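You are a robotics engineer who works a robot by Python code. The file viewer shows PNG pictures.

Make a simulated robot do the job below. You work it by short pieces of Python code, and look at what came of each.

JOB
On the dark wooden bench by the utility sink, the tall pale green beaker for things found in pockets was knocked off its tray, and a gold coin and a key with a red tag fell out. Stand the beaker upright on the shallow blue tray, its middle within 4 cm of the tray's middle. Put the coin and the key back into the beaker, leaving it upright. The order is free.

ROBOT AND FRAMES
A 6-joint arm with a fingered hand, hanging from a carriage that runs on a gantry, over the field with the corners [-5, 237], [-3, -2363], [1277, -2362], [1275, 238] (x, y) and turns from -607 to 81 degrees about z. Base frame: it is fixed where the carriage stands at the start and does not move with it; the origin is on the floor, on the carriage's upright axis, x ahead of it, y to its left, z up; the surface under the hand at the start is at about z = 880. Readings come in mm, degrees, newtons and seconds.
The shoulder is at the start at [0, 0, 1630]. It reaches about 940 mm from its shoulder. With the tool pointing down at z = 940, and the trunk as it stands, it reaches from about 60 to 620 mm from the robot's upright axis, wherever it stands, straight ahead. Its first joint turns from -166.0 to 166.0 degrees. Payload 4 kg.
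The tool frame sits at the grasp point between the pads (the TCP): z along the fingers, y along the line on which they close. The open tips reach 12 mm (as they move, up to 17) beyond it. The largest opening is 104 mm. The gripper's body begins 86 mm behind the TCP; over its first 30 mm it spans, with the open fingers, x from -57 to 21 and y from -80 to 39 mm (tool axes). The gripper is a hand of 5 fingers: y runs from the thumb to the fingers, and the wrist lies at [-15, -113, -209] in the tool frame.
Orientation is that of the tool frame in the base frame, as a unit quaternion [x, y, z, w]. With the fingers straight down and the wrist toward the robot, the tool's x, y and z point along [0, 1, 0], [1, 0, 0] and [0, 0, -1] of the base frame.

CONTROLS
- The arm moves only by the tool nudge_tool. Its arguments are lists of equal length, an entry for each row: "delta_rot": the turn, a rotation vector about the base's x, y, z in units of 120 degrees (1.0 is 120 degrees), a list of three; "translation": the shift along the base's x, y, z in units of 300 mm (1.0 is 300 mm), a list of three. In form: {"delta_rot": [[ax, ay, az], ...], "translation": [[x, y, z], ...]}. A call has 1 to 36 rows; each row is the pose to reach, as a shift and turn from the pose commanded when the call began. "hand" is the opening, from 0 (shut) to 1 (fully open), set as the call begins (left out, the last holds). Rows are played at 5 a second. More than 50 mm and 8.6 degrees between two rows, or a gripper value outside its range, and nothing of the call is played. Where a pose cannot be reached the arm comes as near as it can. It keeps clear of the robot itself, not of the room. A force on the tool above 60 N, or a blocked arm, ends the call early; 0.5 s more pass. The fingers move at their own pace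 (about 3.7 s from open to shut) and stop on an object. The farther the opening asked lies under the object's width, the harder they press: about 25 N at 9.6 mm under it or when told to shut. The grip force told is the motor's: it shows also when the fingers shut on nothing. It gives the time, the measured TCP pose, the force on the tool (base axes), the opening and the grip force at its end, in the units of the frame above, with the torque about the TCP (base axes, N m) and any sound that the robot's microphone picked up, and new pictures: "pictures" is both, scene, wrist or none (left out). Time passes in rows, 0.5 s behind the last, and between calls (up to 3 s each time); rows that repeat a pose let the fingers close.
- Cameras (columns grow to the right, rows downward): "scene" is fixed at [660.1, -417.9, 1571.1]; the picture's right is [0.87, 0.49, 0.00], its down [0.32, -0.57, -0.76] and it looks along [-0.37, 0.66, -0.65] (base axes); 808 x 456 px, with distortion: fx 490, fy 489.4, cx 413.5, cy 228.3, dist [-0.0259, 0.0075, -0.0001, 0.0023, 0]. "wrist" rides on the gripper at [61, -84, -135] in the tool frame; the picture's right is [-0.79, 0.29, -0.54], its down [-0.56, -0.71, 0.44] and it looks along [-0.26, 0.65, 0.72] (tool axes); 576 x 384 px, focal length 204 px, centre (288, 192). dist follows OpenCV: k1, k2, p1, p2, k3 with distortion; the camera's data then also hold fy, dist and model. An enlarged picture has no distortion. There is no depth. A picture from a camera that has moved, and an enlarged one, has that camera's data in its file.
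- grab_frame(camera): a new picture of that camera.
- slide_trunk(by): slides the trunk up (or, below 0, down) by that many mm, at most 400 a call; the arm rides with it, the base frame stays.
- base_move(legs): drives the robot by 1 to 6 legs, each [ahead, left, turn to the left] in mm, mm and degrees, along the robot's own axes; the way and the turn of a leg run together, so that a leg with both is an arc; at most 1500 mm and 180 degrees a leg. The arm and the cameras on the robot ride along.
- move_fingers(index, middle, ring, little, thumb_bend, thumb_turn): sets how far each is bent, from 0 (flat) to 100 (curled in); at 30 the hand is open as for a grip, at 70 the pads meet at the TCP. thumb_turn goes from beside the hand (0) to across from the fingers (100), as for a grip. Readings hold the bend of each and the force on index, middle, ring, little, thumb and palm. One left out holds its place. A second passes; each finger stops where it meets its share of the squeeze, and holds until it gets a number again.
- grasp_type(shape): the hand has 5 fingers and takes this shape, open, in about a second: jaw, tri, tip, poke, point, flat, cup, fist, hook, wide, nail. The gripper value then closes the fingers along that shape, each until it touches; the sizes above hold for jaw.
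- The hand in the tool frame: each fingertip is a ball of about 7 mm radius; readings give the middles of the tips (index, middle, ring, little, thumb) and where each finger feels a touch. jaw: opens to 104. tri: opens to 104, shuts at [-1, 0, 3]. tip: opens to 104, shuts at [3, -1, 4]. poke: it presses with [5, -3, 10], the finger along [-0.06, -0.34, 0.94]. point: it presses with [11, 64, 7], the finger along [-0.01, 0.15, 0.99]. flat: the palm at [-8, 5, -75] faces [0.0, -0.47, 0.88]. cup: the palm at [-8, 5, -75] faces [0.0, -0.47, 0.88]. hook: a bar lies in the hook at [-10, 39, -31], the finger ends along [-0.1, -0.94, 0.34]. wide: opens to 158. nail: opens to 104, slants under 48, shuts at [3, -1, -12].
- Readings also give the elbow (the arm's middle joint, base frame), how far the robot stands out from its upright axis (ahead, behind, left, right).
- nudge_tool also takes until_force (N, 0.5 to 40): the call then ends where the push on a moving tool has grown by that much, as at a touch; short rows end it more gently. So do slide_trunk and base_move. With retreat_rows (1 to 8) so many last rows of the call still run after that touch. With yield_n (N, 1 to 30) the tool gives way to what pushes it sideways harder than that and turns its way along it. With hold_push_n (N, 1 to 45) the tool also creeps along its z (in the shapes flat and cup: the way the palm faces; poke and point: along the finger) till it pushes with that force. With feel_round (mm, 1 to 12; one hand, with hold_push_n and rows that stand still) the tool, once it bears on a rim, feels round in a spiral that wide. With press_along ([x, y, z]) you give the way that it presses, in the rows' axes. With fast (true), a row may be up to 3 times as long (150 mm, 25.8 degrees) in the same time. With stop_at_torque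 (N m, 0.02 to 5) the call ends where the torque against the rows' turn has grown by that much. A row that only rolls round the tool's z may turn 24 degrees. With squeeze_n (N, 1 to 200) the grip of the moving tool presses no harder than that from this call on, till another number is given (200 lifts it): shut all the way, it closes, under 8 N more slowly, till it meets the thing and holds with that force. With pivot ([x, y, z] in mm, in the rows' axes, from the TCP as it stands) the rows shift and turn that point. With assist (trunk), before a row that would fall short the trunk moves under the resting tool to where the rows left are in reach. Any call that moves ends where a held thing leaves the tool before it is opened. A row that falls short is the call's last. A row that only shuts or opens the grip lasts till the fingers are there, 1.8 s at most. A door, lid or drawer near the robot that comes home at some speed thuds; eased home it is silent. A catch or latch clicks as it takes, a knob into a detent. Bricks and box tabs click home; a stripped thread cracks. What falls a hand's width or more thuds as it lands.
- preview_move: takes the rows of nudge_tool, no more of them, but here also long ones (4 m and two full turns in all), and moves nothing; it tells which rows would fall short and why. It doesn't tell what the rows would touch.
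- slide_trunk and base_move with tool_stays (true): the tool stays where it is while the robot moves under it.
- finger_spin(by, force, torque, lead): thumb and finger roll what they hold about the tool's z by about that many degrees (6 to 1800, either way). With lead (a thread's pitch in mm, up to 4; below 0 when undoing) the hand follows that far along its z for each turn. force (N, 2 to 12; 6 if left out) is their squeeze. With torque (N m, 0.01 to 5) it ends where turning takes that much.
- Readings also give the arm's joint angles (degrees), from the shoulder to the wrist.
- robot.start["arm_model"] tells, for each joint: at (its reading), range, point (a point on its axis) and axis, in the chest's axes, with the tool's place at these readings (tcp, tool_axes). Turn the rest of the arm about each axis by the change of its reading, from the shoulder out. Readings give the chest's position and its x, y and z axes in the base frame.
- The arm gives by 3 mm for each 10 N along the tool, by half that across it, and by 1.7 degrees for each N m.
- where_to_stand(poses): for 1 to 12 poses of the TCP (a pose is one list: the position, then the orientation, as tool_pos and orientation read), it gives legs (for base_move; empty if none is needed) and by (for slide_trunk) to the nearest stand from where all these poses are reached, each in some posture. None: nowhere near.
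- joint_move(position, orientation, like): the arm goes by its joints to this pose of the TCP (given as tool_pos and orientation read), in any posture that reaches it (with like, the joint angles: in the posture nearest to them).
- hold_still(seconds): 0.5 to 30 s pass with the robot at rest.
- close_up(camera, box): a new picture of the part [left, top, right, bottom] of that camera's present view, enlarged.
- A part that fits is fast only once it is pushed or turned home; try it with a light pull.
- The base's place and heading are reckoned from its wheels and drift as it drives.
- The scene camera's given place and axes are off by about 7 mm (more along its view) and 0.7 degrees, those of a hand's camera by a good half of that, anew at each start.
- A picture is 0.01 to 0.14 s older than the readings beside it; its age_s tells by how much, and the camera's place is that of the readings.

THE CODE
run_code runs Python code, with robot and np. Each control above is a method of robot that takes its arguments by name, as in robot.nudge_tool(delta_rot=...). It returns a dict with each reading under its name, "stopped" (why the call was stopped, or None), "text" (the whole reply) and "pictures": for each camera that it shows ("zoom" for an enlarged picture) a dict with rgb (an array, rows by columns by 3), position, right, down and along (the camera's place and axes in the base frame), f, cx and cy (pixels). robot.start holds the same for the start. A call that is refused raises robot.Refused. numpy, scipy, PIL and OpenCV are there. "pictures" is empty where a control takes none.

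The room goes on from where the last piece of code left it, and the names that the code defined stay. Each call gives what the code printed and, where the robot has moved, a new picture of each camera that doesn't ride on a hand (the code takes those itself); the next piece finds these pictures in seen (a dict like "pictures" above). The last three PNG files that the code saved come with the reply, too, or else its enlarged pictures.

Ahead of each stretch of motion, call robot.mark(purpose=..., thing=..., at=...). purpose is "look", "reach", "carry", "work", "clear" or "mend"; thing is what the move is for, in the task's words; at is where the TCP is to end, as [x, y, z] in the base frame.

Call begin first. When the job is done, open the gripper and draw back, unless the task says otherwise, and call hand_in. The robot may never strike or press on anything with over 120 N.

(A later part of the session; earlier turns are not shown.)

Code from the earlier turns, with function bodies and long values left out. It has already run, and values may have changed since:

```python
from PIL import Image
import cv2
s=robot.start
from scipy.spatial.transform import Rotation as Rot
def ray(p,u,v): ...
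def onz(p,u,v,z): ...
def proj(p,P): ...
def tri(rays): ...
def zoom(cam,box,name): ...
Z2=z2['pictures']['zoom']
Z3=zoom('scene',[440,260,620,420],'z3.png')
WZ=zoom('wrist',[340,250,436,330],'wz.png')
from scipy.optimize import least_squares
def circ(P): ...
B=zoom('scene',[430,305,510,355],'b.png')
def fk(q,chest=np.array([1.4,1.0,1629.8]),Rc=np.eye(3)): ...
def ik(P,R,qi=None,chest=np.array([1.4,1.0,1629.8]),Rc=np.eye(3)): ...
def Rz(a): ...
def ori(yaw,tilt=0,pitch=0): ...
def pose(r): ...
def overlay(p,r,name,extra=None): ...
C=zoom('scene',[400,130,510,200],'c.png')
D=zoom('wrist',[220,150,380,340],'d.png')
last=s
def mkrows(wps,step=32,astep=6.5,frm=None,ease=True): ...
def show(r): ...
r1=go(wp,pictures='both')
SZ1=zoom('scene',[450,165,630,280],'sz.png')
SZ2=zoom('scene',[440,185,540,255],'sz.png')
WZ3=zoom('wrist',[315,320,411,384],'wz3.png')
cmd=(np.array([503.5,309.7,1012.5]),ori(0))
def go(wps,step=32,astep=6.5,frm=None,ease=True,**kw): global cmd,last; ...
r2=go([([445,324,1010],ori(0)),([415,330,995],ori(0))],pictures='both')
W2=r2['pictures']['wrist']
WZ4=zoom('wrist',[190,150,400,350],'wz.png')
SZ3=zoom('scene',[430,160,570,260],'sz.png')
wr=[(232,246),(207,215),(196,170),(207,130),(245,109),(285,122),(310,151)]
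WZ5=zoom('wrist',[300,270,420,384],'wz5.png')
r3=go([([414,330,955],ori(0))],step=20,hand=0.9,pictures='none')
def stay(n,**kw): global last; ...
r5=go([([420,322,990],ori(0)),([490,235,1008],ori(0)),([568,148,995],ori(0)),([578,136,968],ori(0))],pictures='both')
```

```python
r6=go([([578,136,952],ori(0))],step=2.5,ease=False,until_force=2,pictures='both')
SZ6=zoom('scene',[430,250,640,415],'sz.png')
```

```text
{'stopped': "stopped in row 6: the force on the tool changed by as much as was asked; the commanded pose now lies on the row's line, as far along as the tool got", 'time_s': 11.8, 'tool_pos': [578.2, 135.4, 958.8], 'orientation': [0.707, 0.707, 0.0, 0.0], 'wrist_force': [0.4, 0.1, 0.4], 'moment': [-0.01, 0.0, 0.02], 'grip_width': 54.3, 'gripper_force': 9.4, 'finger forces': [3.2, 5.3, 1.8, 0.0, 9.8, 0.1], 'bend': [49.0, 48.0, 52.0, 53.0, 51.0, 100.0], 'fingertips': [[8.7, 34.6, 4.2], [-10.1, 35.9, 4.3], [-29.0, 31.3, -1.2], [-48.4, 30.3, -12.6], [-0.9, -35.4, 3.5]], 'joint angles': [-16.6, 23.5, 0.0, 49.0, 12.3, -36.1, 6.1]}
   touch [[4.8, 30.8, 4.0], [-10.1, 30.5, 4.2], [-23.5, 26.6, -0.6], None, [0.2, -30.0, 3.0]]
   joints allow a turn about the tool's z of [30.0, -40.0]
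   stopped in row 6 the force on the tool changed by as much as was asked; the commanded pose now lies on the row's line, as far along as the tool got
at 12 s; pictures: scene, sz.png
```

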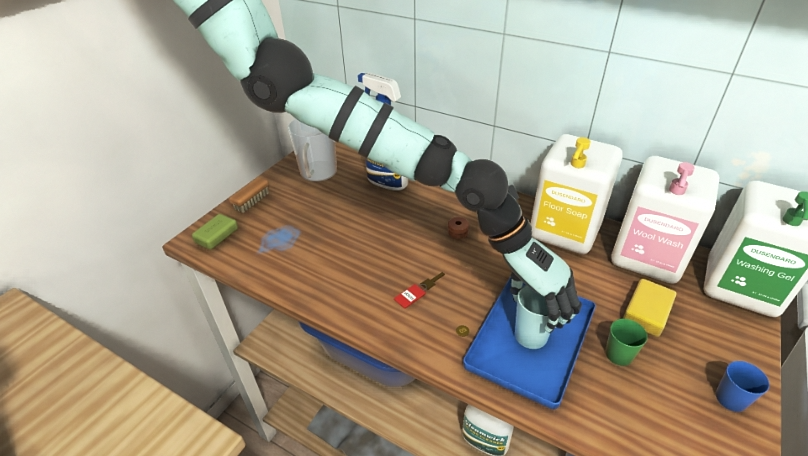

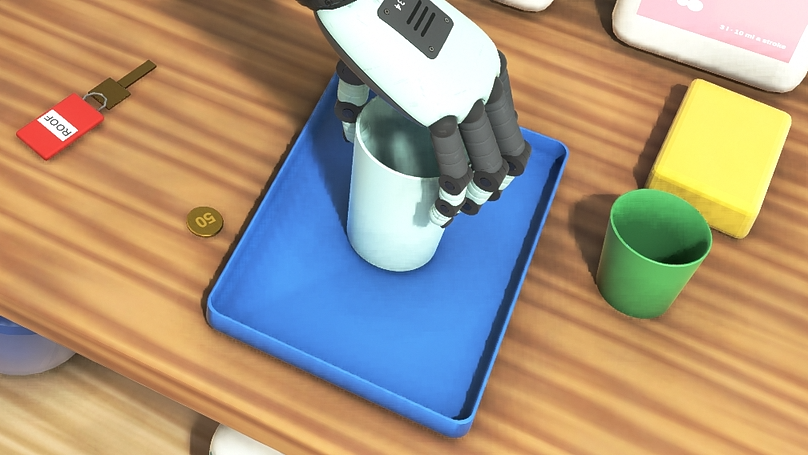

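```python
for yaw in(-60,-70,-80,-90):
    for dz in (0,-60,-100):
        print(yaw,dz,*ik(np.array([470,86,882]),ori(yaw),chest=np.array([0,0,1630+dz])))
    print(yaw,'hi',*ik(np.array([470,86,1015]),ori(yaw)))
for yaw,t in((0,30),(20,40),(30,40),(45,65),(60,65),(60,80)):
    print(yaw,t,*ik(np.array([578,131,990]),ori(yaw,t),chest=np.array([0,0,1530])))
print(*ik(np.array([350,110,882]),ori(-18),chest=np.array([0,0,1530])))
cmd=(np.array([578.2,136,958.5]),ori(0))
wp=[([577,136,1005],ori(0)),([540,120,1022],ori(-20)),([470,86,1020],ori(-75))]
print(robot.preview_move(**mkrows(wp,frm=cmd))['text'])
```

```text
-60 0 [-30.78  35.02   0.     8.2   45.   -33.11  61.75] 10.070838213109111
-60 -60 [-32.95  25.01   0.    39.78  62.56 -47.37  38.9 ] 2.23777947984902e-13
-60 -100 [-33.69  23.28   0.    51.1   73.52 -51.22  25.41] 1.564245195122737e-13
-60 hi [-34.04  23.03   0.    58.6   82.94 -52.77  13.9 ] 6.69660496725713e-11
-70 0 [-30.78  36.55   0.     6.99  46.63 -38.08  68.82] 22.622291578484127
-70 -60 [-32.91  32.23   0.    25.92  62.36 -48.53  50.97] 3.965390586794384e-13
-70 -100 [-33.74  29.22   0.    40.04  75.69 -52.89  34.77] 3.657350383532632e-12
-70 hi [-33.76  29.05   0.    46.54  84.   -54.02  24.34] 5.70209663151827
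-80 0 [-30.36  38.06   0.     5.77  47.39 -42.97  76.13] 34.57934955063352
-80 -60 [-31.72  43.35   0.     2.82  54.34 -46.73  70.84] 3.457989706926754
-80 -100 [-33.19  36.03   0.    26.45  73.99 -54.86  47.55] 5.156846096385744e-12
-80 hi [-33.38  35.67   0.    33.38  84.   -56.26  35.76] 5.087388607237709
-90 0 [-29.57  39.5    0.     4.6   47.25 -47.77  83.86] 45.62634193016952
-90 -60 [-30.83  44.59   0.     2.    54.7  -51.51  77.79] 15.969515885549773
-90 -100 [-31.78  46.03   0.     5.24  63.74 -55.22  68.8 ] 6.067089375688672e-12
-90 hi [-32.63  41.41   0.    21.94  82.35 -59.24  47.61] 2.301386687702709e-13
0 30 [-33.45  32.36   0.    54.27  64.15 -42.36 -39.61] 2.637138488709961e-13
20 40 [-33.42  22.87   0.    66.97  53.78 -37.62 -54.18] 1.7144442085624827e-13
30 40 [-29.95  17.2    0.    75.69  41.95 -39.89 -56.79] 5.071898189545423e-13
45 65 [-32.6   10.52   0.    72.39  36.56 -14.08 -69.85] 3.0196066316840176e-13
60 65 [-21.17   4.2    0.    80.73  11.12 -14.75 -73.29] 1.5492753134835593e-13
60 80 [-24.88   4.84   0.    70.48  17.38   6.05 -79.56] 1.6593856963406554e-12
[-42.59  -9.16   0.    94.35  55.42 -50.44   6.59] 7.076328287677715e-13
would fall short: row 13, 14, 15 (row 13: joint 4 at its end (1 is at the shoulder); short by 5.0 mm and 3.0 degrees; no clear posture reaches the last pose from here; it does with the tool turned by [13.0, -7.0, 0.0] degrees about the base axes; with assist the robot looks for a place from which the rows are in reach)
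fingertips at the last pose, as now bent (base frame): [[488.0, 55.0, 1016.0], [470.0, 49.0, 1016.0], [450.0, 49.0, 1020.0], [430.0, 45.0, 1032.0], [461.0, 120.0, 1017.0]]
at 12 s; pictures: scene
```

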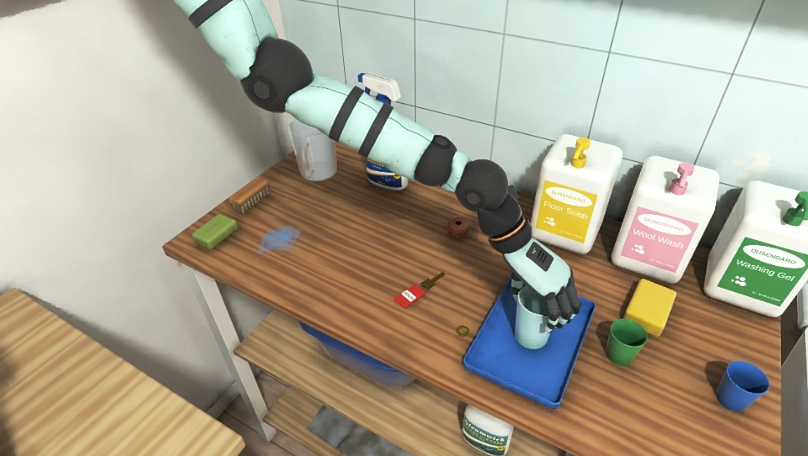

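```python
wp=[([577,136,1002],ori(0)),([535,118,1016],ori(-20)),([470,86,1000],ori(-60))]
print(robot.preview_move(**mkrows(wp,frm=cmd))['text'])
robot.mark(purpose='clear',thing='tall pale green beaker',at=[577,136,1002])
r7=stay(1,hand=0.88,pictures='none')
if r7['grip_width']>84:
    robot.mark(purpose='reach',thing='gold coin',at=[470,86,882])
    r8=go(wp,pictures='both')
    W8=r8['pictures']['wrist'];Image.fromarray(W8['rgb']).save('w.png')
SZ7=zoom('scene',[380,220,640,415],'sz.png')
```

```text
every row is in reach
fingertips at the last pose, as now bent (base frame): [[495.0, 60.0, 996.0], [479.0, 50.0, 996.0], [460.0, 45.0, 1000.0], [443.0, 36.0, 1012.0], [452.0, 117.0, 997.0]]
{'stopped': None, 'time_s': 13.4, 'tool_pos': [578.3, 135.4, 958.8], 'orientation': [0.707, 0.707, 0.0, 0.0], 'wrist_force': [0.2, -0.6, 0.1], 'moment': [0.01, 0.02, 0.01], 'grip_width': 93.6, 'gripper_force': 0.1, 'finger forces': [0.1, 0.1, 0.0, 0.0, 0.0, 0.0], 'bend': [34.0, 34.0, 35.0, 35.0, 35.0, 98.0], 'fingertips': [[9.9, 53.1, 4.8], [-8.8, 53.0, 3.8], [-30.6, 52.1, -0.7], [-53.7, 50.2, -16.1], [1.3, -53.9, 2.6]], 'joint angles': [-16.6, 23.5, 0.0, 49.0, 12.3, -36.1, 6.1]}
   mean force [0.19, 0.1, 0.39]
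   joints allow a turn about the tool's z of [30.0, -40.0]
{'stopped': None, 'time_s': 16.5, 'tool_pos': [470.1, 87.9, 999.6], 'orientation': [0.966, 0.26, 0.001, -0.002], 'wrist_force': [0.1, -0.3, -0.2], 'moment': [0.03, 0.01, 0.0], 'grip_width': 93.6, 'gripper_force': 0.1, 'finger forces': [0.0, 0.1, 0.0, 0.1, 0.0, 0.0], 'bend': [34.0, 34.0, 35.0, 35.0, 35.0, 98.0], 'fingertips': [[9.9, 53.1, 4.8], [-8.8, 53.0, 3.8], [-30.6, 52.1, -0.7], [-53.7, 50.2, -16.1], [1.3, -53.9, 2.6]], 'joint angles': [-34.0, 23.0, 0.0, 55.4, 78.3, -52.3, 19.6]}
   joints allow a turn about the tool's z of [30.0, -160.0]
at 16 s; pictures: scene, w.png, sz.png
```

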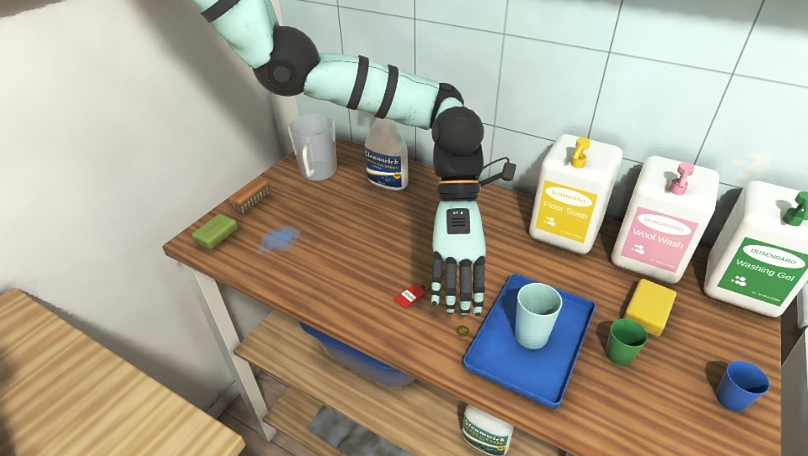

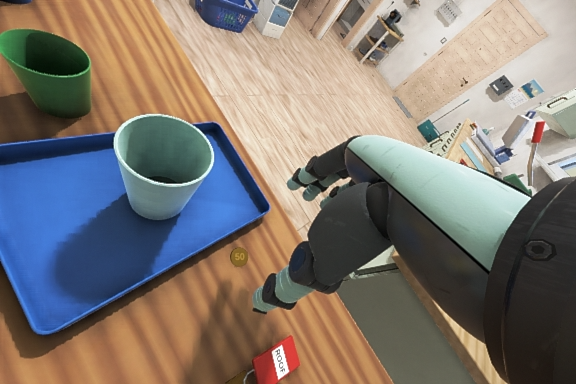

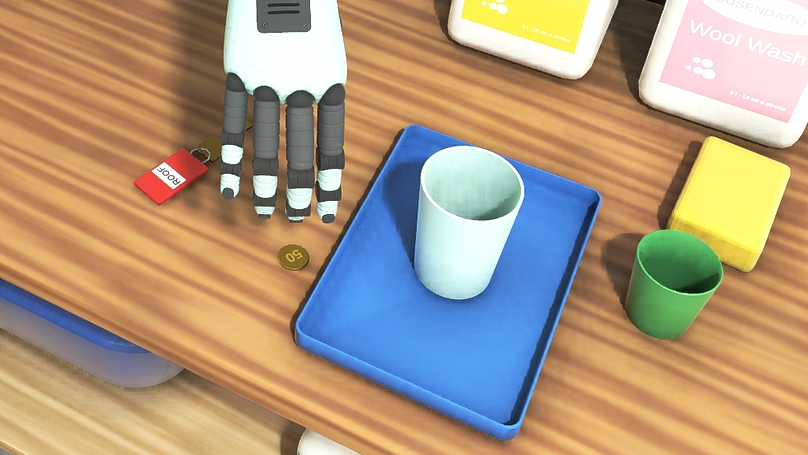

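```python
WZ8=zoom('wrist',[192,220,288,284],'wz8.png')
WZ8b=zoom('wrist',[215,320,311,384],'wz8b.png')
r9=robot.grasp_type(shape='nail');show(r9)
r10=robot.slide_trunk(by=-70);show(r10);last=r10
cmd=(cmd[0]+[0,0,-70],cmd[1])
WZ10=zoom('wrist',[190,150,400,350],'wz10.png')
```

```text
{'stopped': None, 'time_s': 17.4, 'tool_pos': [470.3, 87.4, 999.8], 'orientation': [0.966, 0.26, 0.001, -0.002], 'wrist_force': [-0.1, 0.1, 0.1], 'moment': [-0.03, -0.02, -0.01], 'grip_width': 94.3, 'gripper_force': 0.1, 'finger forces': [0.0, 0.0, 0.1, 0.1, 0.0, 0.0], 'bend': [32.0, 90.0, 92.0, 93.0, 34.0, 98.0], 'fingertips': [[11.4, 57.1, 3.4], [-10.4, -3.6, -43.5], [-26.6, -8.3, -50.9], [-42.3, -10.3, -57.2], [-0.5, -58.8, 2.0]], 'joint angles': [-33.9, 23.0, 0.0, 55.4, 78.4, -52.3, 19.4]}
{'stopped': None, 'time_s': 18.9, 'tool_pos': [469.7, 88.1, 930.6], 'orientation': [0.966, 0.259, 0.001, -0.001], 'wrist_force': [-0.2, 0.7, -0.2], 'moment': [-0.04, -0.05, 0.0], 'grip_width': 94.3, 'gripper_force': 0.1, 'finger forces': [0.0, 0.1, 0.0, 0.0, 0.1, 0.0], 'bend': [32.0, 93.0, 95.0, 96.0, 34.0, 98.0], 'fingertips': [[11.4, 57.8, 3.4], [-9.8, -4.3, -47.2], [-26.2, -6.9, -54.8], [-41.5, -10.2, -61.7], [-0.5, -58.8, 2.0]], 'joint angles': [-33.9, 23.1, 0.0, 55.2, 78.4, -52.3, 19.4]}
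at 19 s; pictures: scene, wz8.png, wz8b.png, wz10.png
```

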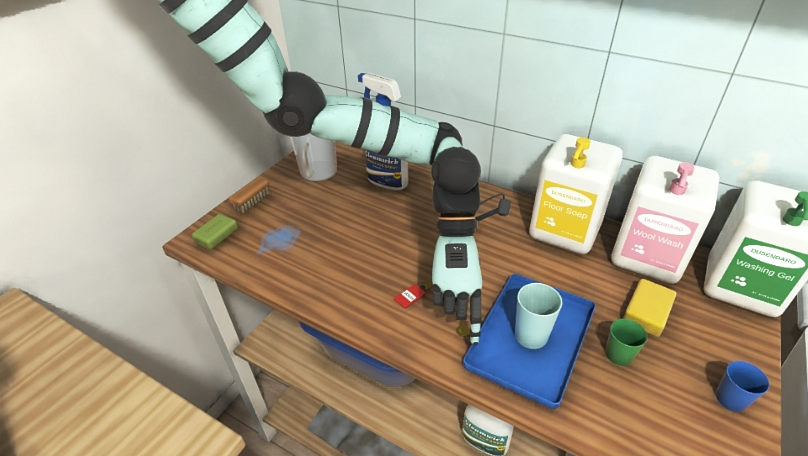

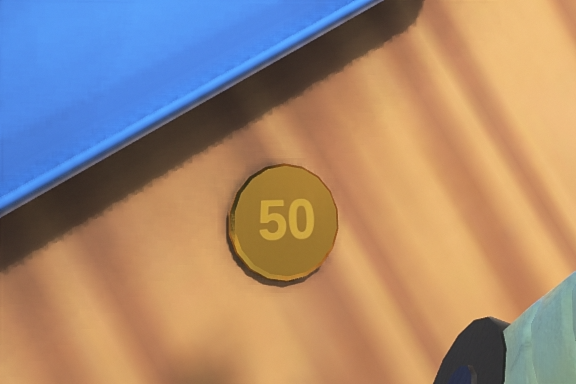

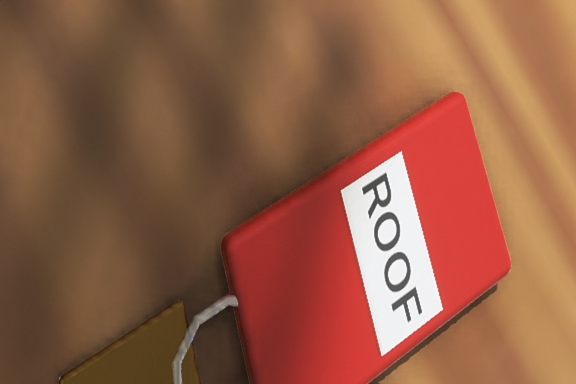

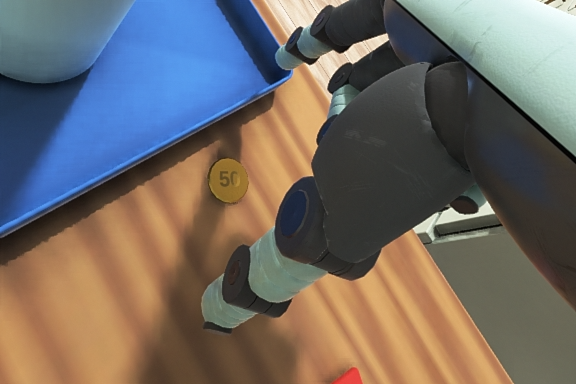

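```python
WZ11=zoom('wrist',[216,212,312,276],'wz11.png')
def blob(p,lo,hi,near):
    hsv=cv2.cvtColor(p['rgb'],cv2.COLOR_RGB2HSV);m=cv2.inRange(hsv,lo,hi)
    n,l,st,c=cv2.connectedComponentsWithStats(m);return st,c
for nm,p,uv in [('WZ3',WZ3,(231,204)),('WZ5',WZ5,(338,91)),('WZ8',WZ8,(285,221)),('WZ10',WZ10,(229.5,180))]:
    print(nm,onz(p,*uv,882.3))
# bundle: cameras' mount errors
obs={ # point: [(cam, picture, uv)]
 'coin':[('s',B,(337,232)),('w',WZ3,(231,204)),('w',WZ5,(338,91)),('w',WZ8,(285.5,220.5)),('w',WZ10,(229.5,180))],
 't1':[('s',Z2,(207,208)),('w',WZ,(357,331)),('w',WZ8b,(511,268))],
 't2':[('s',Z2,(259,251)),('w',WZ,(367,256)),('w',WZ8b,(461,91))],
 't3':[('s',Z2,(361,179)),('w',WZ,(274,151)),('w',WZ8b,(224,240)),('w',WZ5,(261,295))],
 'ktip':[('s',Z2,(446,85)),('w',WZ5,(140,219))],
 'kh2':[('s',Z2,(407,139)),('w',WZ5,(204,253)),('w',WZ,(216,101)),('w',WZ8b,(61,378))],
 'plug':[('s',SZ2,(198.5,246)),('w',WZ4,(163.5,331))],
}
def bundle(obs,known=(),verbose=True):
    names=list(obs)
    X0=np.array([tri([ray(p,*uv) for c,p,uv in obs[n]])[0] for n in names])
    def f(x):
        e={'s':x[:6],'w':x[6:12]};X=x[12:].reshape(-1,3)
        res=[x[:3]/np.array([5,5,8]),x[3:6]/0.5,x[6:9]/3,x[9:12]/0.3]
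        for n,P in zip(names,X):
            for c,p,uv in obs[n]:
                o,d=ray(corr(p,e[c]),*uv);res.append(np.cross(P-o,d)/0.8)
        for c,p,uv,P,sg in known:
            o,d=ray(corr(p,e[c]),*uv);res.append(np.cross(P-o,d)/sg)
        return np.concatenate(res)
    r=least_squares(f,np.r_[np.zeros(12),X0.ravel()])
    cov=np.linalg.inv(r.jac.T@r.jac);sd=np.sqrt(np.diag(cov))
    if verbose:
        print('scene',r.x[:6],'wrist',r.x[6:12],'max res',np.abs(r.fun).max())
        for i,n in enumerate(names): print(n,r.x[12+3*i:15+3*i],sd[12+3*i:15+3*i])
    return r.x[:6],r.x[6:12],dict(zip(names,r.x[12:].reshape(-1,3)))
def corr(p,e):
    M=np.array([p['right'],p['down'],p['along']]).T;q=dict(p)
    q['position']=p['position']+M@e[:3];M=M@Rot.from_rotvec(np.radians(e[3:])).as_matrix()
    q['right'],q['down'],q['along']=M.T;return q
def tip(r,i): P,R=pose(r);return P+R@np.array(r['fingertips'][i])
known=[('s',C,(199,227),tip(s,4),1.2),('s',C,(437,353),tip(s,3),1.5),('s',C,(477,367),tip(s,2),1.5),
       ('s',SZ1,(263,137),tip(r1,4),1.2),('s',SZ3,(249,131),tip(r2,4),1.2),('s',SZ7,(328,210),tip(r8,0),1.5),('s',SZ7,(229,188),tip(r8,3),1.5),
       ('w',D,(206,328),tip(s,4),1.2),('w',D,(275,59),tip(s,0),1.2),('w',WZ10,(219,309),tip(r10,4),1.2),('w',WZ10,(286,59),tip(r10,0),1.2)]
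es,ew,PTS=bundle(obs)
es,ew,PTS=bundle(obs,known)
```

```text
WZ3 [473.02  85.5  882.3 ]
WZ5 [472.19  84.88 882.3 ]
WZ8 [472.26  79.51 882.3 ]
WZ10 [471.28  80.84 882.3 ]
scene [-2.1   0.3  -6.02 -0.04 -0.3   0.23] wrist [-2.17  1.49 -1.92 -0.1  -0.02 -0.14] max res 0.7980610619345541
coin [470.74  81.95 878.62] [1.12 1.15 3.36]
t1 [327.06  85.67 880.73] [1.13 0.88 3.34]
t2 [356.04  76.21 880.57] [1.16 0.94 3.35]
t3 [372.88 127.62 880.28] [1.06 0.88 3.29]
ktip [378.37 191.86 878.49] [1.11 1.08 3.4 ]
kh2 [377.84 157.62 878.25] [1.08 0.88 3.28]
plug [349.97 315.78 904.44] [1.24 1.17 3.68]
scene [-1.   -0.99 -9.69  0.09 -0.34  0.16] wrist [-1.72 -1.05 -3.54 -0.26  0.15 -0.39] max res 1.9036121507711932
coin [471.27  82.35 882.86] [0.59 0.73 1.26]
t1 [327.75  85.75 885.09] [0.77 0.74 1.3 ]
t2 [356.74  76.35 884.92] [0.76 0.75 1.32]
t3 [373.45 127.83 884.45] [0.65 0.69 1.17]
ktip [378.73 192.52 882.74] [0.73 0.86 1.2 ]
kh2 [378.36 157.84 882.34] [0.64 0.68 1.13]
plug [350.24 316.55 908.98] [0.73 0.83 1.21]
at 21 s; pictures: wz11.png
```

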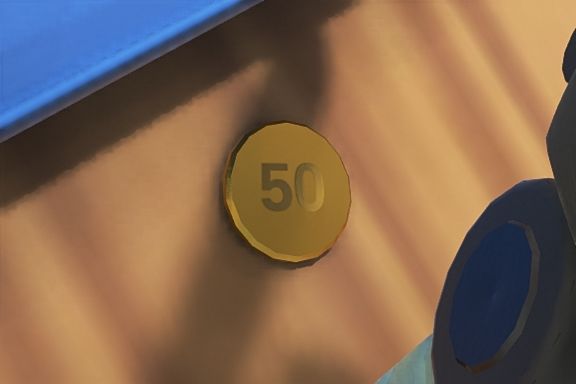

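```python
cmd=(np.array([470.0,87.8,930.2]),ori(-60))
robot.mark(purpose='reach',thing='gold coin',at=[469,80,882])
r11=go([([468.7,79.6,902],ori(-60))],step=2.9,hand=0.33,pictures='none')
WZ12=zoom('wrist',[220,170,352,300],'wz12.png');overlay(corr(WZ12,ew),r11,'wz12.png')
SZ8=zoom('scene',[410,285,520,355],'sz.png')
```

```text
{'stopped': None, 'time_s': 23.8, 'tool_pos': [468.4, 77.5, 901.0], 'orientation': [0.966, 0.259, 0.0, 0.0], 'wrist_force': [0.4, -0.3, 0.0], 'moment': [0.0, 0.01, -0.03], 'grip_width': 34.0, 'gripper_force': 0.1, 'finger forces': [0.0, 0.0, 0.0, 0.1, 0.0, 0.1], 'bend': [69.0, 93.0, 95.0, 96.0, 49.0, 100.0], 'fingertips': [[7.8, 23.1, -12.0], [-9.8, -4.3, -47.2], [-26.2, -6.9, -54.8], [-41.5, -10.2, -61.7], [1.0, -25.1, -13.2]], 'joint angles': [-32.7, 22.4, 0.0, 50.3, 70.5, -50.5, 28.0]}
   joints allow a turn about the tool's z of [20.0, -150.0]
at 24 s; pictures: scene, wz12.png, sz.png
```

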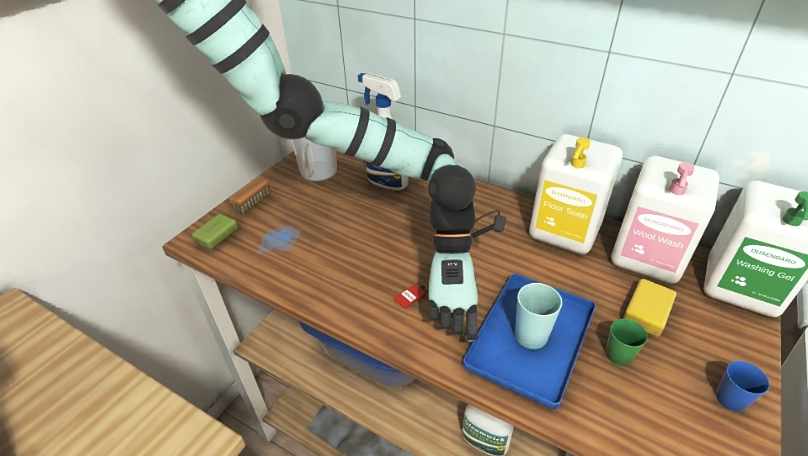

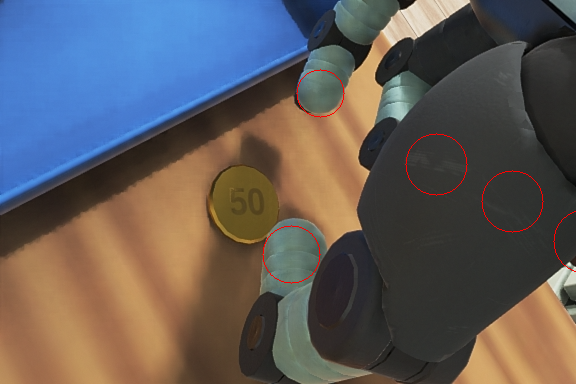

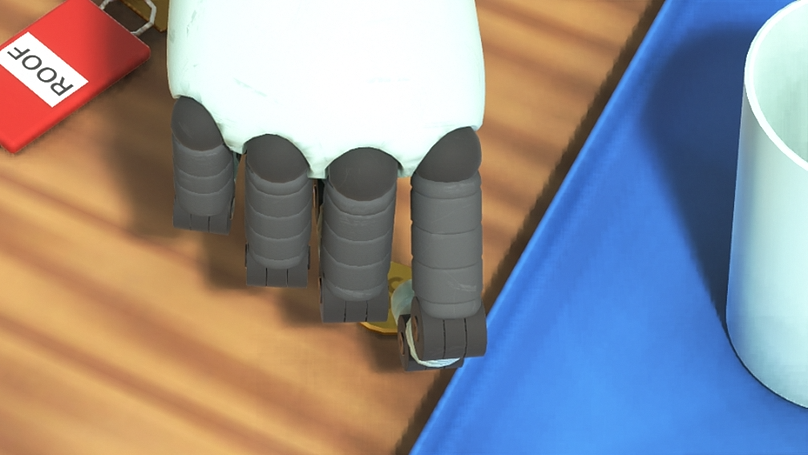

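```python
obs['coin'].append(('w',WZ12,(246,202)))
known+= [('w',WZ12,(320,91),tip(r11,0),1.0)]
es,ew,PTS=bundle(obs,known)
c=onz(corr(WZ12,ew),246,202,882.5);print('coin',c,onz(WZ12,246,202,882.5))
print('mid',(tip(r11,0)+tip(r11,4))/2,tip(r11,0),tip(r11,4))
print('tray rim',onz(corr(WZ12,ew),150,135,898),onz(corr(WZ12,ew),300,55,898),onz(corr(B,es),500,222,898))
print('dia',np.linalg.norm(onz(corr(WZ11,ew),226,187,882.5)-onz(corr(WZ11,ew),352,197,882.5)))
```

```text
scene [-1.   -1.06 -9.93  0.08 -0.34  0.16] wrist [-1.67 -0.86 -3.43 -0.26  0.12 -0.37] max res 1.9658265731447422
coin [471.16  82.42 882.63] [0.53 0.71 1.17]
t1 [327.64  85.8  884.87] [0.75 0.73 1.24]
t2 [356.62  76.39 884.69] [0.73 0.75 1.25]
t3 [373.35 127.86 884.26] [0.63 0.68 1.12]
ktip [378.66 192.54 882.62] [0.72 0.85 1.17]
kh2 [378.26 157.87 882.17] [0.62 0.67 1.08]
plug [350.19 316.53 908.93] [0.72 0.81 1.2 ]
coin [471.08  82.6  882.5 ] [471.05  80.79 882.5 ]
mid [471.71  80.57 913.6 ] [486.71  61.4  913.  ] [456.71  99.73 914.2 ]
tray rim [500.33 107.07 898.  ] [501.54  45.21 898.  ] [501.21  88.45 898.  ]
dia 23.808557891733987
at 24 s; pictures: none, as the robot has not moved
```

```python
cmd=(np.array([468.4,77.7,901.0]),ori(-60))
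r12=go([([468.0,79.0,879.5],ori(-60))],step=9,pictures='none')
r13=stay(6,hold_push_n=3,pictures='none')
WZ13=zoom('wrist',[220,170,352,300],'wz13.png')
SZ8=zoom('scene',[410,285,520,365],'sz.png')
```

```text
{'stopped': None, 'time_s': 24.9, 'tool_pos': [467.8, 79.7, 880.9], 'orientation': [0.966, 0.258, 0.0, -0.001], 'wrist_force': [-0.4, 0.4, 0.9], 'moment': [-0.01, 0.03, -0.05], 'grip_width': 34.1, 'gripper_force': 0.0, 'finger forces': [0.0, 0.0, 0.1, 0.0, 0.1, 0.1], 'bend': [69.0, 93.0, 95.0, 96.0, 49.0, 100.0], 'fingertips': [[7.8, 23.1, -12.0], [-9.8, -4.3, -47.2], [-26.2, -6.9, -54.8], [-41.5, -10.2, -61.7], [1.0, -25.1, -13.2]], 'joint angles': [-32.5, 23.2, 0.0, 44.7, 65.2, -48.6, 34.8]}
   joints allow a turn about the tool's z of [20.0, -140.0]
{'stopped': None, 'time_s': 26.6, 'tool_pos': [466.9, 78.9, 874.9], 'orientation': [0.966, 0.258, 0.001, 0.0], 'wrist_force': [0.0, -0.8, 1.8], 'moment': [-0.01, -0.06, -0.04], 'grip_width': 35.4, 'gripper_force': 0.1, 'finger forces': [2.5, 0.0, 0.1, 0.0, 0.1, 0.0], 'bend': [68.0, 93.0, 95.0, 96.0, 49.0, 100.0], 'fingertips': [[7.7, 24.0, -12.3], [-9.8, -4.3, -47.2], [-26.2, -6.9, -54.8], [-41.5, -10.2, -61.7], [1.0, -25.1, -13.2]], 'joint angles': [-32.5, 23.5, 0.0, 42.9, 63.7, -47.9, 36.8]}
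   mean force [-0.31, -0.22, 0.56]
   touch [[12.3, 20.7, -4.5], None, None, None, None]
   joints allow a turn about the tool's z of [20.0, -140.0]
at 27 s; pictures: scene, wz13.png, sz.png
```

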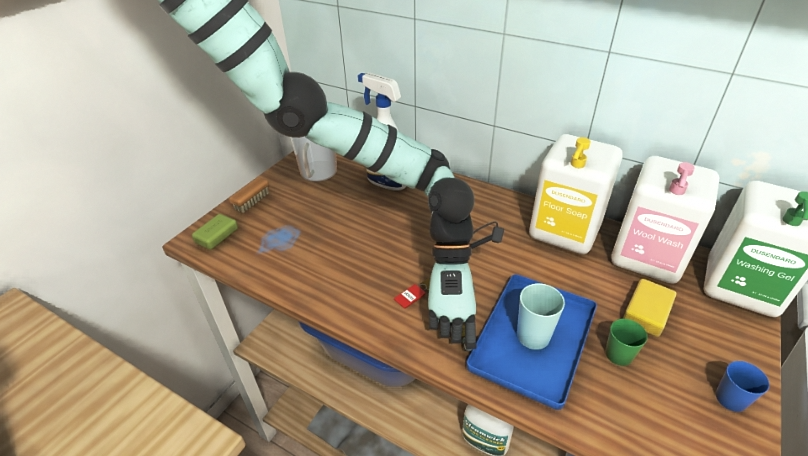

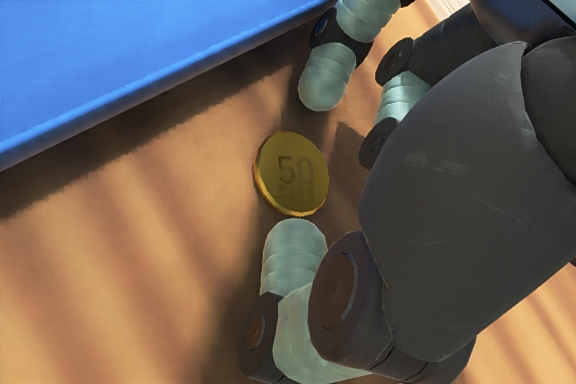

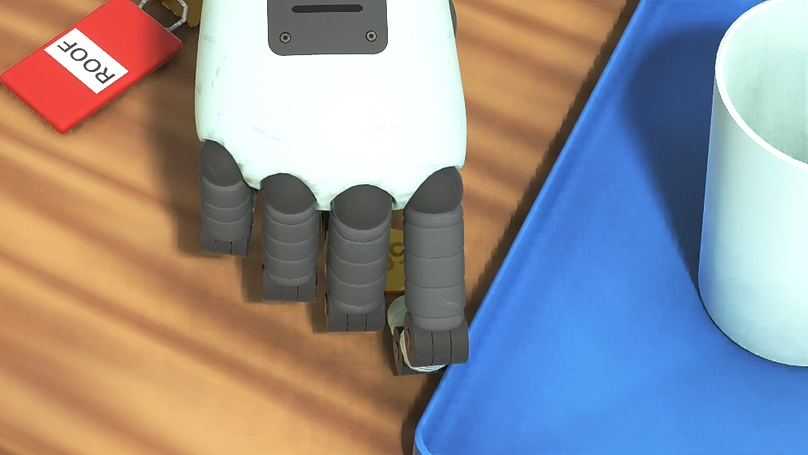

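```python
r14=stay(9,hand=0,squeeze_n=5,hold_push_n=3,pictures='none')
WZ14=zoom('wrist',[220,170,352,300],'wz14.png')
```

```text
{'stopped': None, 'time_s': 29.7, 'tool_pos': [468.4, 79.7, 875.1], 'orientation': [0.966, 0.258, 0.001, -0.001], 'wrist_force': [0.5, 0.5, 6.3], 'moment': [0.05, -0.02, 0.03], 'grip_width': 18.2, 'gripper_force': 4.7, 'finger forces': [6.1, 0.0, 0.0, 0.0, 8.0, 0.0], 'bend': [73.0, 100.0, 100.0, 100.0, 50.0, 100.0], 'fingertips': [[7.4, 12.8, -12.3], [-10.5, -3.7, -57.1], [-27.3, -5.1, -65.4], [-43.1, -8.0, -69.6], [-0.2, -19.1, -12.8]], 'joint angles': [-32.4, 23.6, 0.0, 42.7, 63.4, -47.9, 37.0]}
   mean force [0.4, 0.33, 2.67]
   touch [[5.3, 9.7, -6.1], None, None, None, [4.5, -15.8, -5.6]]
   joints allow a turn about the tool's z of [10.0, -140.0]
at 30 s; pictures: scene, wz14.png
```

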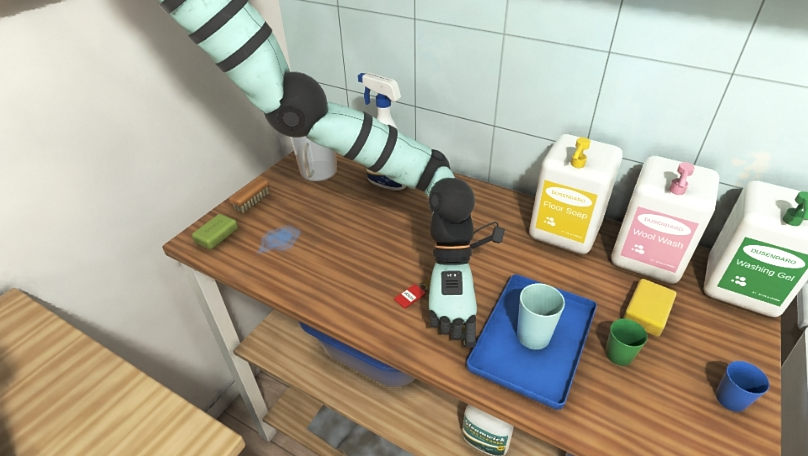

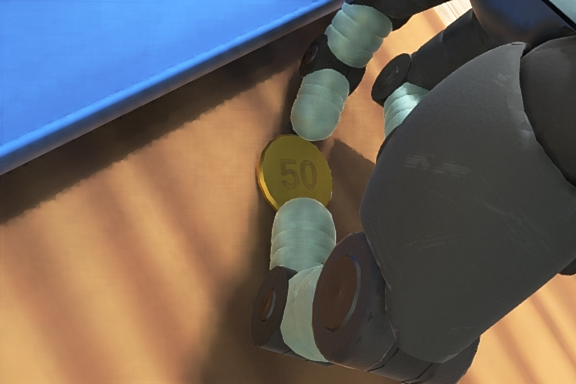

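```python
robot.mark(purpose='carry',thing='gold coin',at=[583,131,965])
cmd=(np.array([468.2,79.6,873.8]),ori(-60))
r15=go([([468.2,79.6,920],ori(-60))],step=8,pictures='none')
WZ15=zoom('wrist',[220,170,352,300],'wz15.png')
W15=robot.grab_frame(camera='wrist')['pictures']['wrist'];Image.fromarray(W15['rgb']).save('w.png')
SZ9=zoom('scene',[440,265,620,415],'sz.png')
```

```text
{'stopped': None, 'time_s': 31.6, 'tool_pos': [467.9, 79.4, 920.8], 'orientation': [0.966, 0.26, 0.001, -0.001], 'wrist_force': [-0.4, -0.4, -0.5], 'moment': [0.03, -0.04, 0.03], 'grip_width': 17.7, 'gripper_force': 5.4, 'finger forces': [4.1, 0.0, 0.0, 0.0, 4.2, 0.0], 'bend': [73.0, 100.0, 100.0, 100.0, 50.0, 100.0], 'fingertips': [[7.4, 12.8, -12.3], [-10.5, -3.7, -57.1], [-27.3, -5.1, -65.4], [-43.1, -8.0, -69.6], [-0.2, -19.1, -12.8]], 'joint angles': [-33.2, 22.1, 0.0, 54.6, 75.7, -51.8, 21.9]}
   touch [[4.0, 9.1, -6.0], None, None, None, [2.6, -15.1, -6.5]]
   joints allow a turn about the tool's z of [30.0, -160.0]
at 32 s; pictures: scene, wz15.png, w.png, sz.png
```

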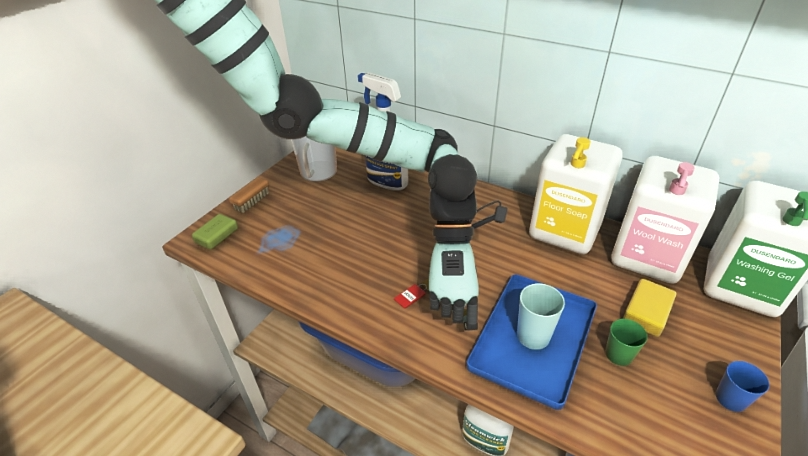

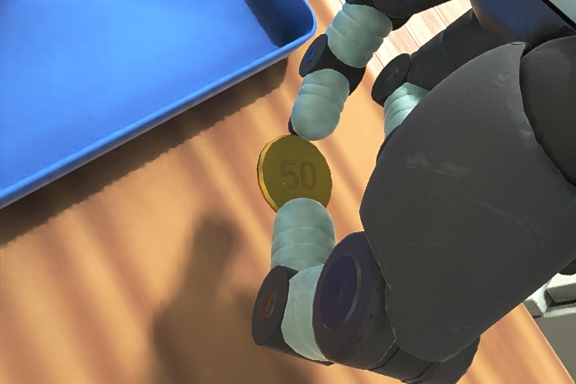

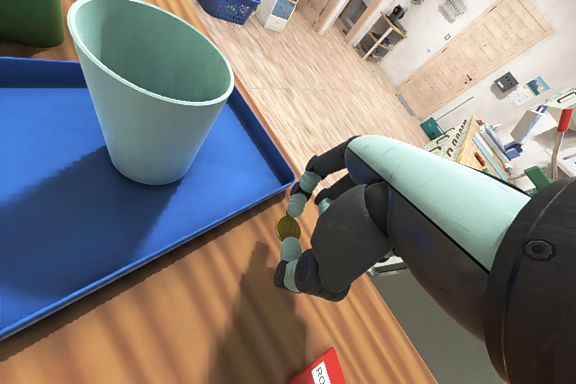

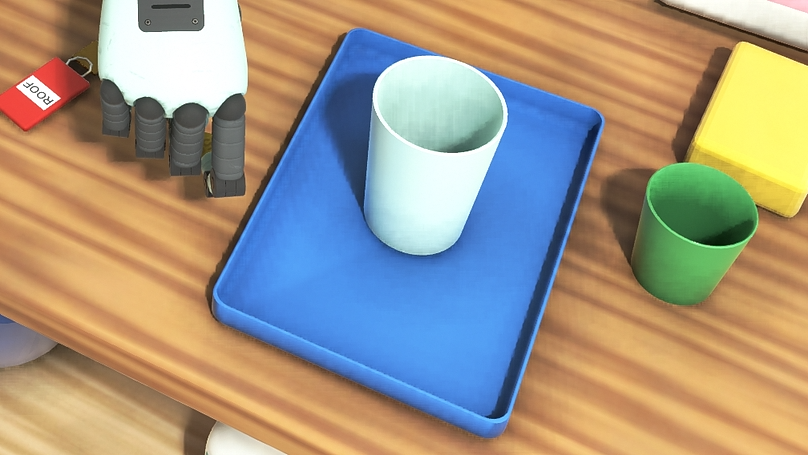

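```python
rim=[(372,95),(386,68),(428,56),(475,68),(507,112),(490,143),(445,154),(395,137)]
wr=[(67,15),(80,48),(120,82),(170,101),(215,103),(234,82),(222,52),(185,22)]
for h in (978,981,984):
    print(h,circ(np.array([onz(corr(SZ9,es),*u,h) for u in rim])))
    print(h,'w',circ(np.array([onz(corr(W15,ew),*u,h) for u in wr])))
T=np.array([onz(corr(SZ9,es),*u,898) for u in [(351,25),(608,112),(505,428),(209,297)]]);print(T,T.mean(0))
T0=np.array([onz(corr(Z3,es),*u,898) for u in [(352,37),(591,119),(485,412),(212,287)]]);print(T0,T0.mean(0))
cmd=(np.array([468.0,79.5,920.5]),ori(-60))
wp=[([478,84,975],ori(-50)),([530,106,1002],ori(-32)),([575,124,995],ori(-20)),([583,127,976],ori(-18))]
print(robot.preview_move(**mkrows(wp,frm=cmd,step=22,astep=5))['text'])
```

```text
978 (array([582.13, 131.6 ,  35.02]), array([ 0.11, -0.12, -0.64,  0.47,  0.51, -0.52, -0.49,  0.69]))
978 w (array([586.33, 129.63,  35.44]), array([ 0.22,  0.07,  0.37, -0.6 , -0.18,  0.11,  0.84, -0.83]))
981 (array([582.53, 128.82,  34.84]), array([ 0.1 , -0.12, -0.63,  0.47,  0.5 , -0.51, -0.49,  0.68]))
981 w (array([582.34, 131.77,  34.09]), array([ 0.21,  0.07,  0.36, -0.58, -0.17,  0.11,  0.8 , -0.8 ]))
984 (array([582.93, 126.04,  34.67]), array([ 0.1 , -0.12, -0.63,  0.47,  0.5 , -0.51, -0.49,  0.68]))
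984 w (array([578.34, 133.91,  32.74]), array([ 0.21,  0.06,  0.35, -0.56, -0.16,  0.1 ,  0.77, -0.77]))
[[501.61 242.24 898.  ]
 [662.32 248.48 898.  ]
 [667.27  16.7  898.  ]
 [507.35  13.98 898.  ]] [584.64 130.35 898.  ]
[[500.05 241.98 898.  ]
 [659.89 247.26 898.  ]
 [660.37  15.12 898.  ]
 [501.2   14.84 898.  ]] [580.38 129.8  898.  ]
every row is in reach
fingertips at the last pose, as now bent (base frame): [[597.0, 130.0, 987.0], [576.0, 118.0, 1032.0], [569.0, 103.0, 1040.0], [561.0, 89.0, 1044.0], [564.0, 133.0, 988.0]]
at 32 s; pictures: scene
```

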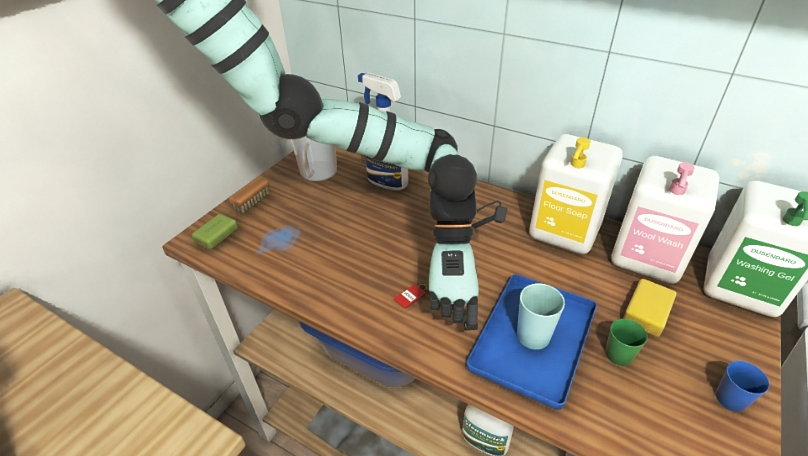

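```python
robot.mark(purpose='carry',thing='gold coin',at=[584.5,126.4,974])
wp=[([478,84,975],ori(-50)),([530,106,1000],ori(-32)),([577,124,993],ori(-20)),([584.5,126.4,974],ori(-18))]
r16=go(wp,step=22,astep=5,pictures='none')
WZ16=zoom('wrist',[200,150,380,320],'wz16.png')
SZ10=zoom('scene',[480,235,610,355],'sz.png')
```

```text
{'stopped': None, 'time_s': 34.4, 'tool_pos': [584.0, 126.5, 972.9], 'orientation': [0.809, 0.587, -0.002, 0.001], 'wrist_force': [0.1, 0.8, 0.3], 'moment': [-0.01, 0.0, -0.04], 'grip_width': 16.6, 'gripper_force': 4.9, 'finger forces': [4.1, 0.0, 0.0, 0.1, 4.0, 0.1], 'bend': [73.0, 100.0, 100.0, 100.0, 50.0, 100.0], 'fingertips': [[6.7, 14.2, -11.2], [-10.5, -3.7, -57.1], [-27.3, -5.1, -65.4], [-43.1, -8.0, -69.6], [0.5, -18.7, -13.0]], 'joint angles': [-23.2, 24.1, 0.0, 63.6, 39.6, -51.3, 2.2]}
   touch [[4.1, 9.0, -5.1], None, None, None, [2.6, -13.6, -5.3]]
   joints allow a turn about the tool's z of [40.0, -90.0]
at 34 s; pictures: scene, wz16.png, sz.png
```

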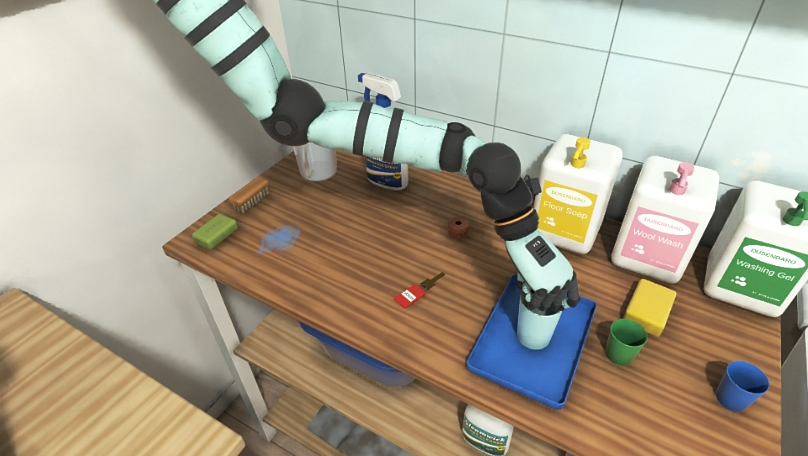

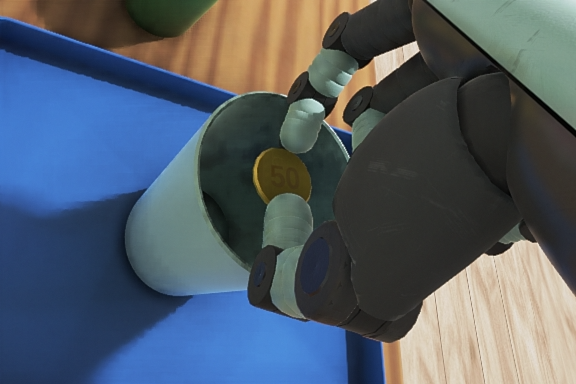

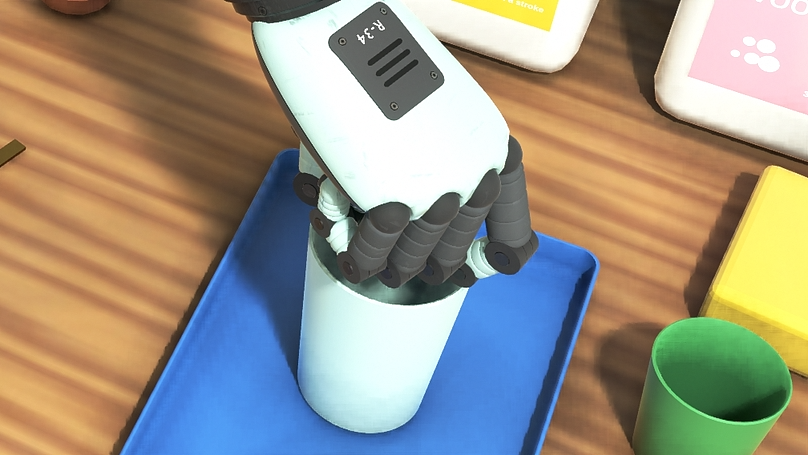

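```python
robot.mark(purpose='clear',thing='gold coin',at=[584.5,126.4,974])
r17=stay(3,hand=0.27,pictures='none');print(r17['text'][-400:])
WZ17=zoom('wrist',[200,150,380,320],'wz16.png')
SZ11=zoom('scene',[380,260,460,315],'sz.png')
```

```text
{'stopped': None, 'time_s': 36.0, 'tool_pos': [583.8, 126.5, 973.1], 'orientation': [0.809, 0.587, -0.002, 0.001], 'wrist_force': [0.4, 0.0, -0.9], 'moment': [0.01, 0.01, 0.01], 'grip_width': 27.6, 'gripper_force': 0.0, 'finger forces': [0.1, 0.0, 0.0, 0.0, 0.1, 0.0], 'bend': [71.0, 93.0, 95.0, 97.0, 50.0, 100.0], 'fingertips': [[7.4, 19.4, -10.8], [-10.2, -4.5, -46.7], [-26.1, -7.0, -55.1], [-42.1, -10.0, -61.8], [0.1, -22.3, -13.0]], 'joint angles': [-23.2, 24.0, 0.0, 63.7, 39.6, -51.3, 2.2]}
   mean force [0.03, -0.06, 0.05]
   joints allow a turn about the tool's z of [40.0, -90.0]
 -10.0, -61.8], [0.1, -22.3, -13.0]]
joint angles: [-23.2, 24.0, 0.0, 63.7, 39.6, -51.3, 2.2]
elbow: [174.2, 70.0, 1233.8]
joints allow a turn about the tool's z of: [40.0, -90.0]
trunk travel left (down, up): [-510.0, 88.0]
robot x, y, heading: [3.4, 2.2, 0.2]
stands out: [647.0, 94.0, 236.0, 94.0]
chest position: [-1.1, 0.1, 1561.0]
chest axes: [[1.0, 0.0, 0.0], [0.0, 1.0, 0.0], [0.0, 0.0, 1.0]]
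at 36 s; pictures: scene, wz16.png, sz.png
```

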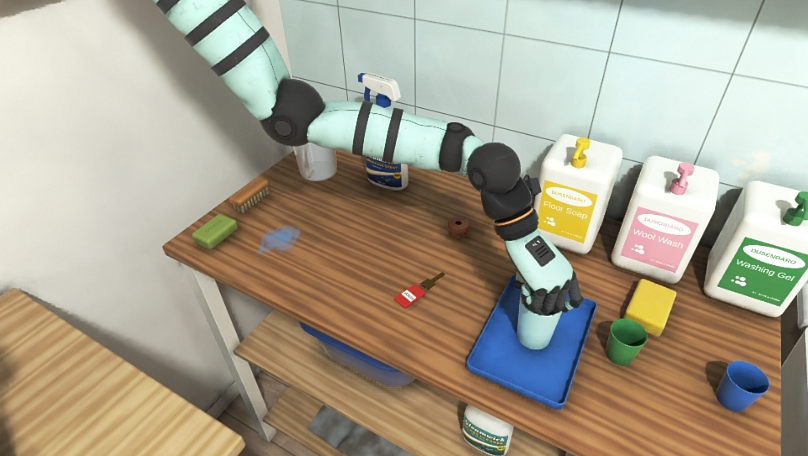

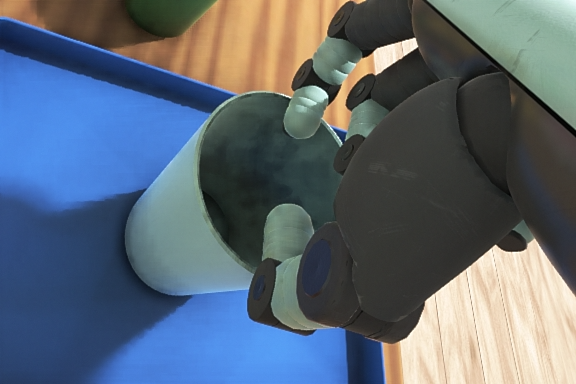

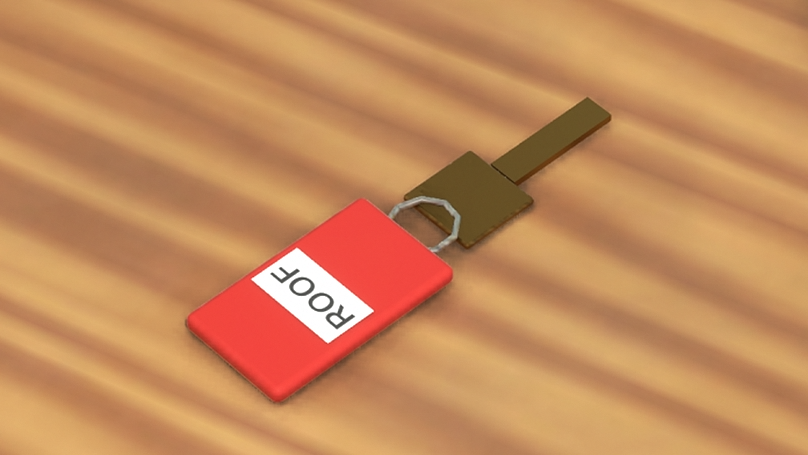

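```python
cmd=(np.array([584.1,126.5,973.5]),ori(-18))
wp=[([580,126,998],ori(-18)),([510,120,1003],ori(-20)),([390,110,960],ori(-23)),([351.8,107.3,902],ori(-24))]
print(robot.preview_move(**mkrows(wp,frm=cmd))['text'])
robot.mark(purpose='reach',thing='key with a red tag',at=[351.8,107.3,875])
r18=go(wp,pictures='none')
WZ18=zoom('wrist',[170,170,350,310],'wz18.png')
SZ12=zoom('scene',[360,240,490,330],'sz.png')
```

```text
every row is in reach
fingertips at the last pose, as now bent (base frame): [[373.0, 106.0, 912.0], [344.0, 100.0, 948.0], [335.0, 86.0, 956.0], [325.0, 73.0, 963.0], [331.0, 116.0, 914.0]]
{'stopped': None, 'time_s': 38.6, 'tool_pos': [350.3, 108.2, 900.0], 'orientation': [0.838, 0.546, 0.001, -0.001], 'wrist_force': [-0.3, -0.2, -1.0], 'moment': [0.01, -0.02, -0.02], 'grip_width': 27.6, 'gripper_force': 0.1, 'finger forces': [0.0, 0.0, 0.0, 0.0, 0.0, 0.0], 'bend': [71.0, 93.0, 95.0, 97.0, 50.0, 100.0], 'fingertips': [[7.4, 19.4, -10.8], [-10.2, -4.5, -46.7], [-26.1, -7.0, -55.1], [-42.1, -10.0, -61.8], [0.1, -22.3, -13.0]], 'joint angles': [-44.4, -7.0, 0.0, 89.7, 59.7, -49.7, 10.9]}
   joints allow a turn about the tool's z of [20.0, -110.0]
at 39 s; pictures: scene, wz18.png, sz.png
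```

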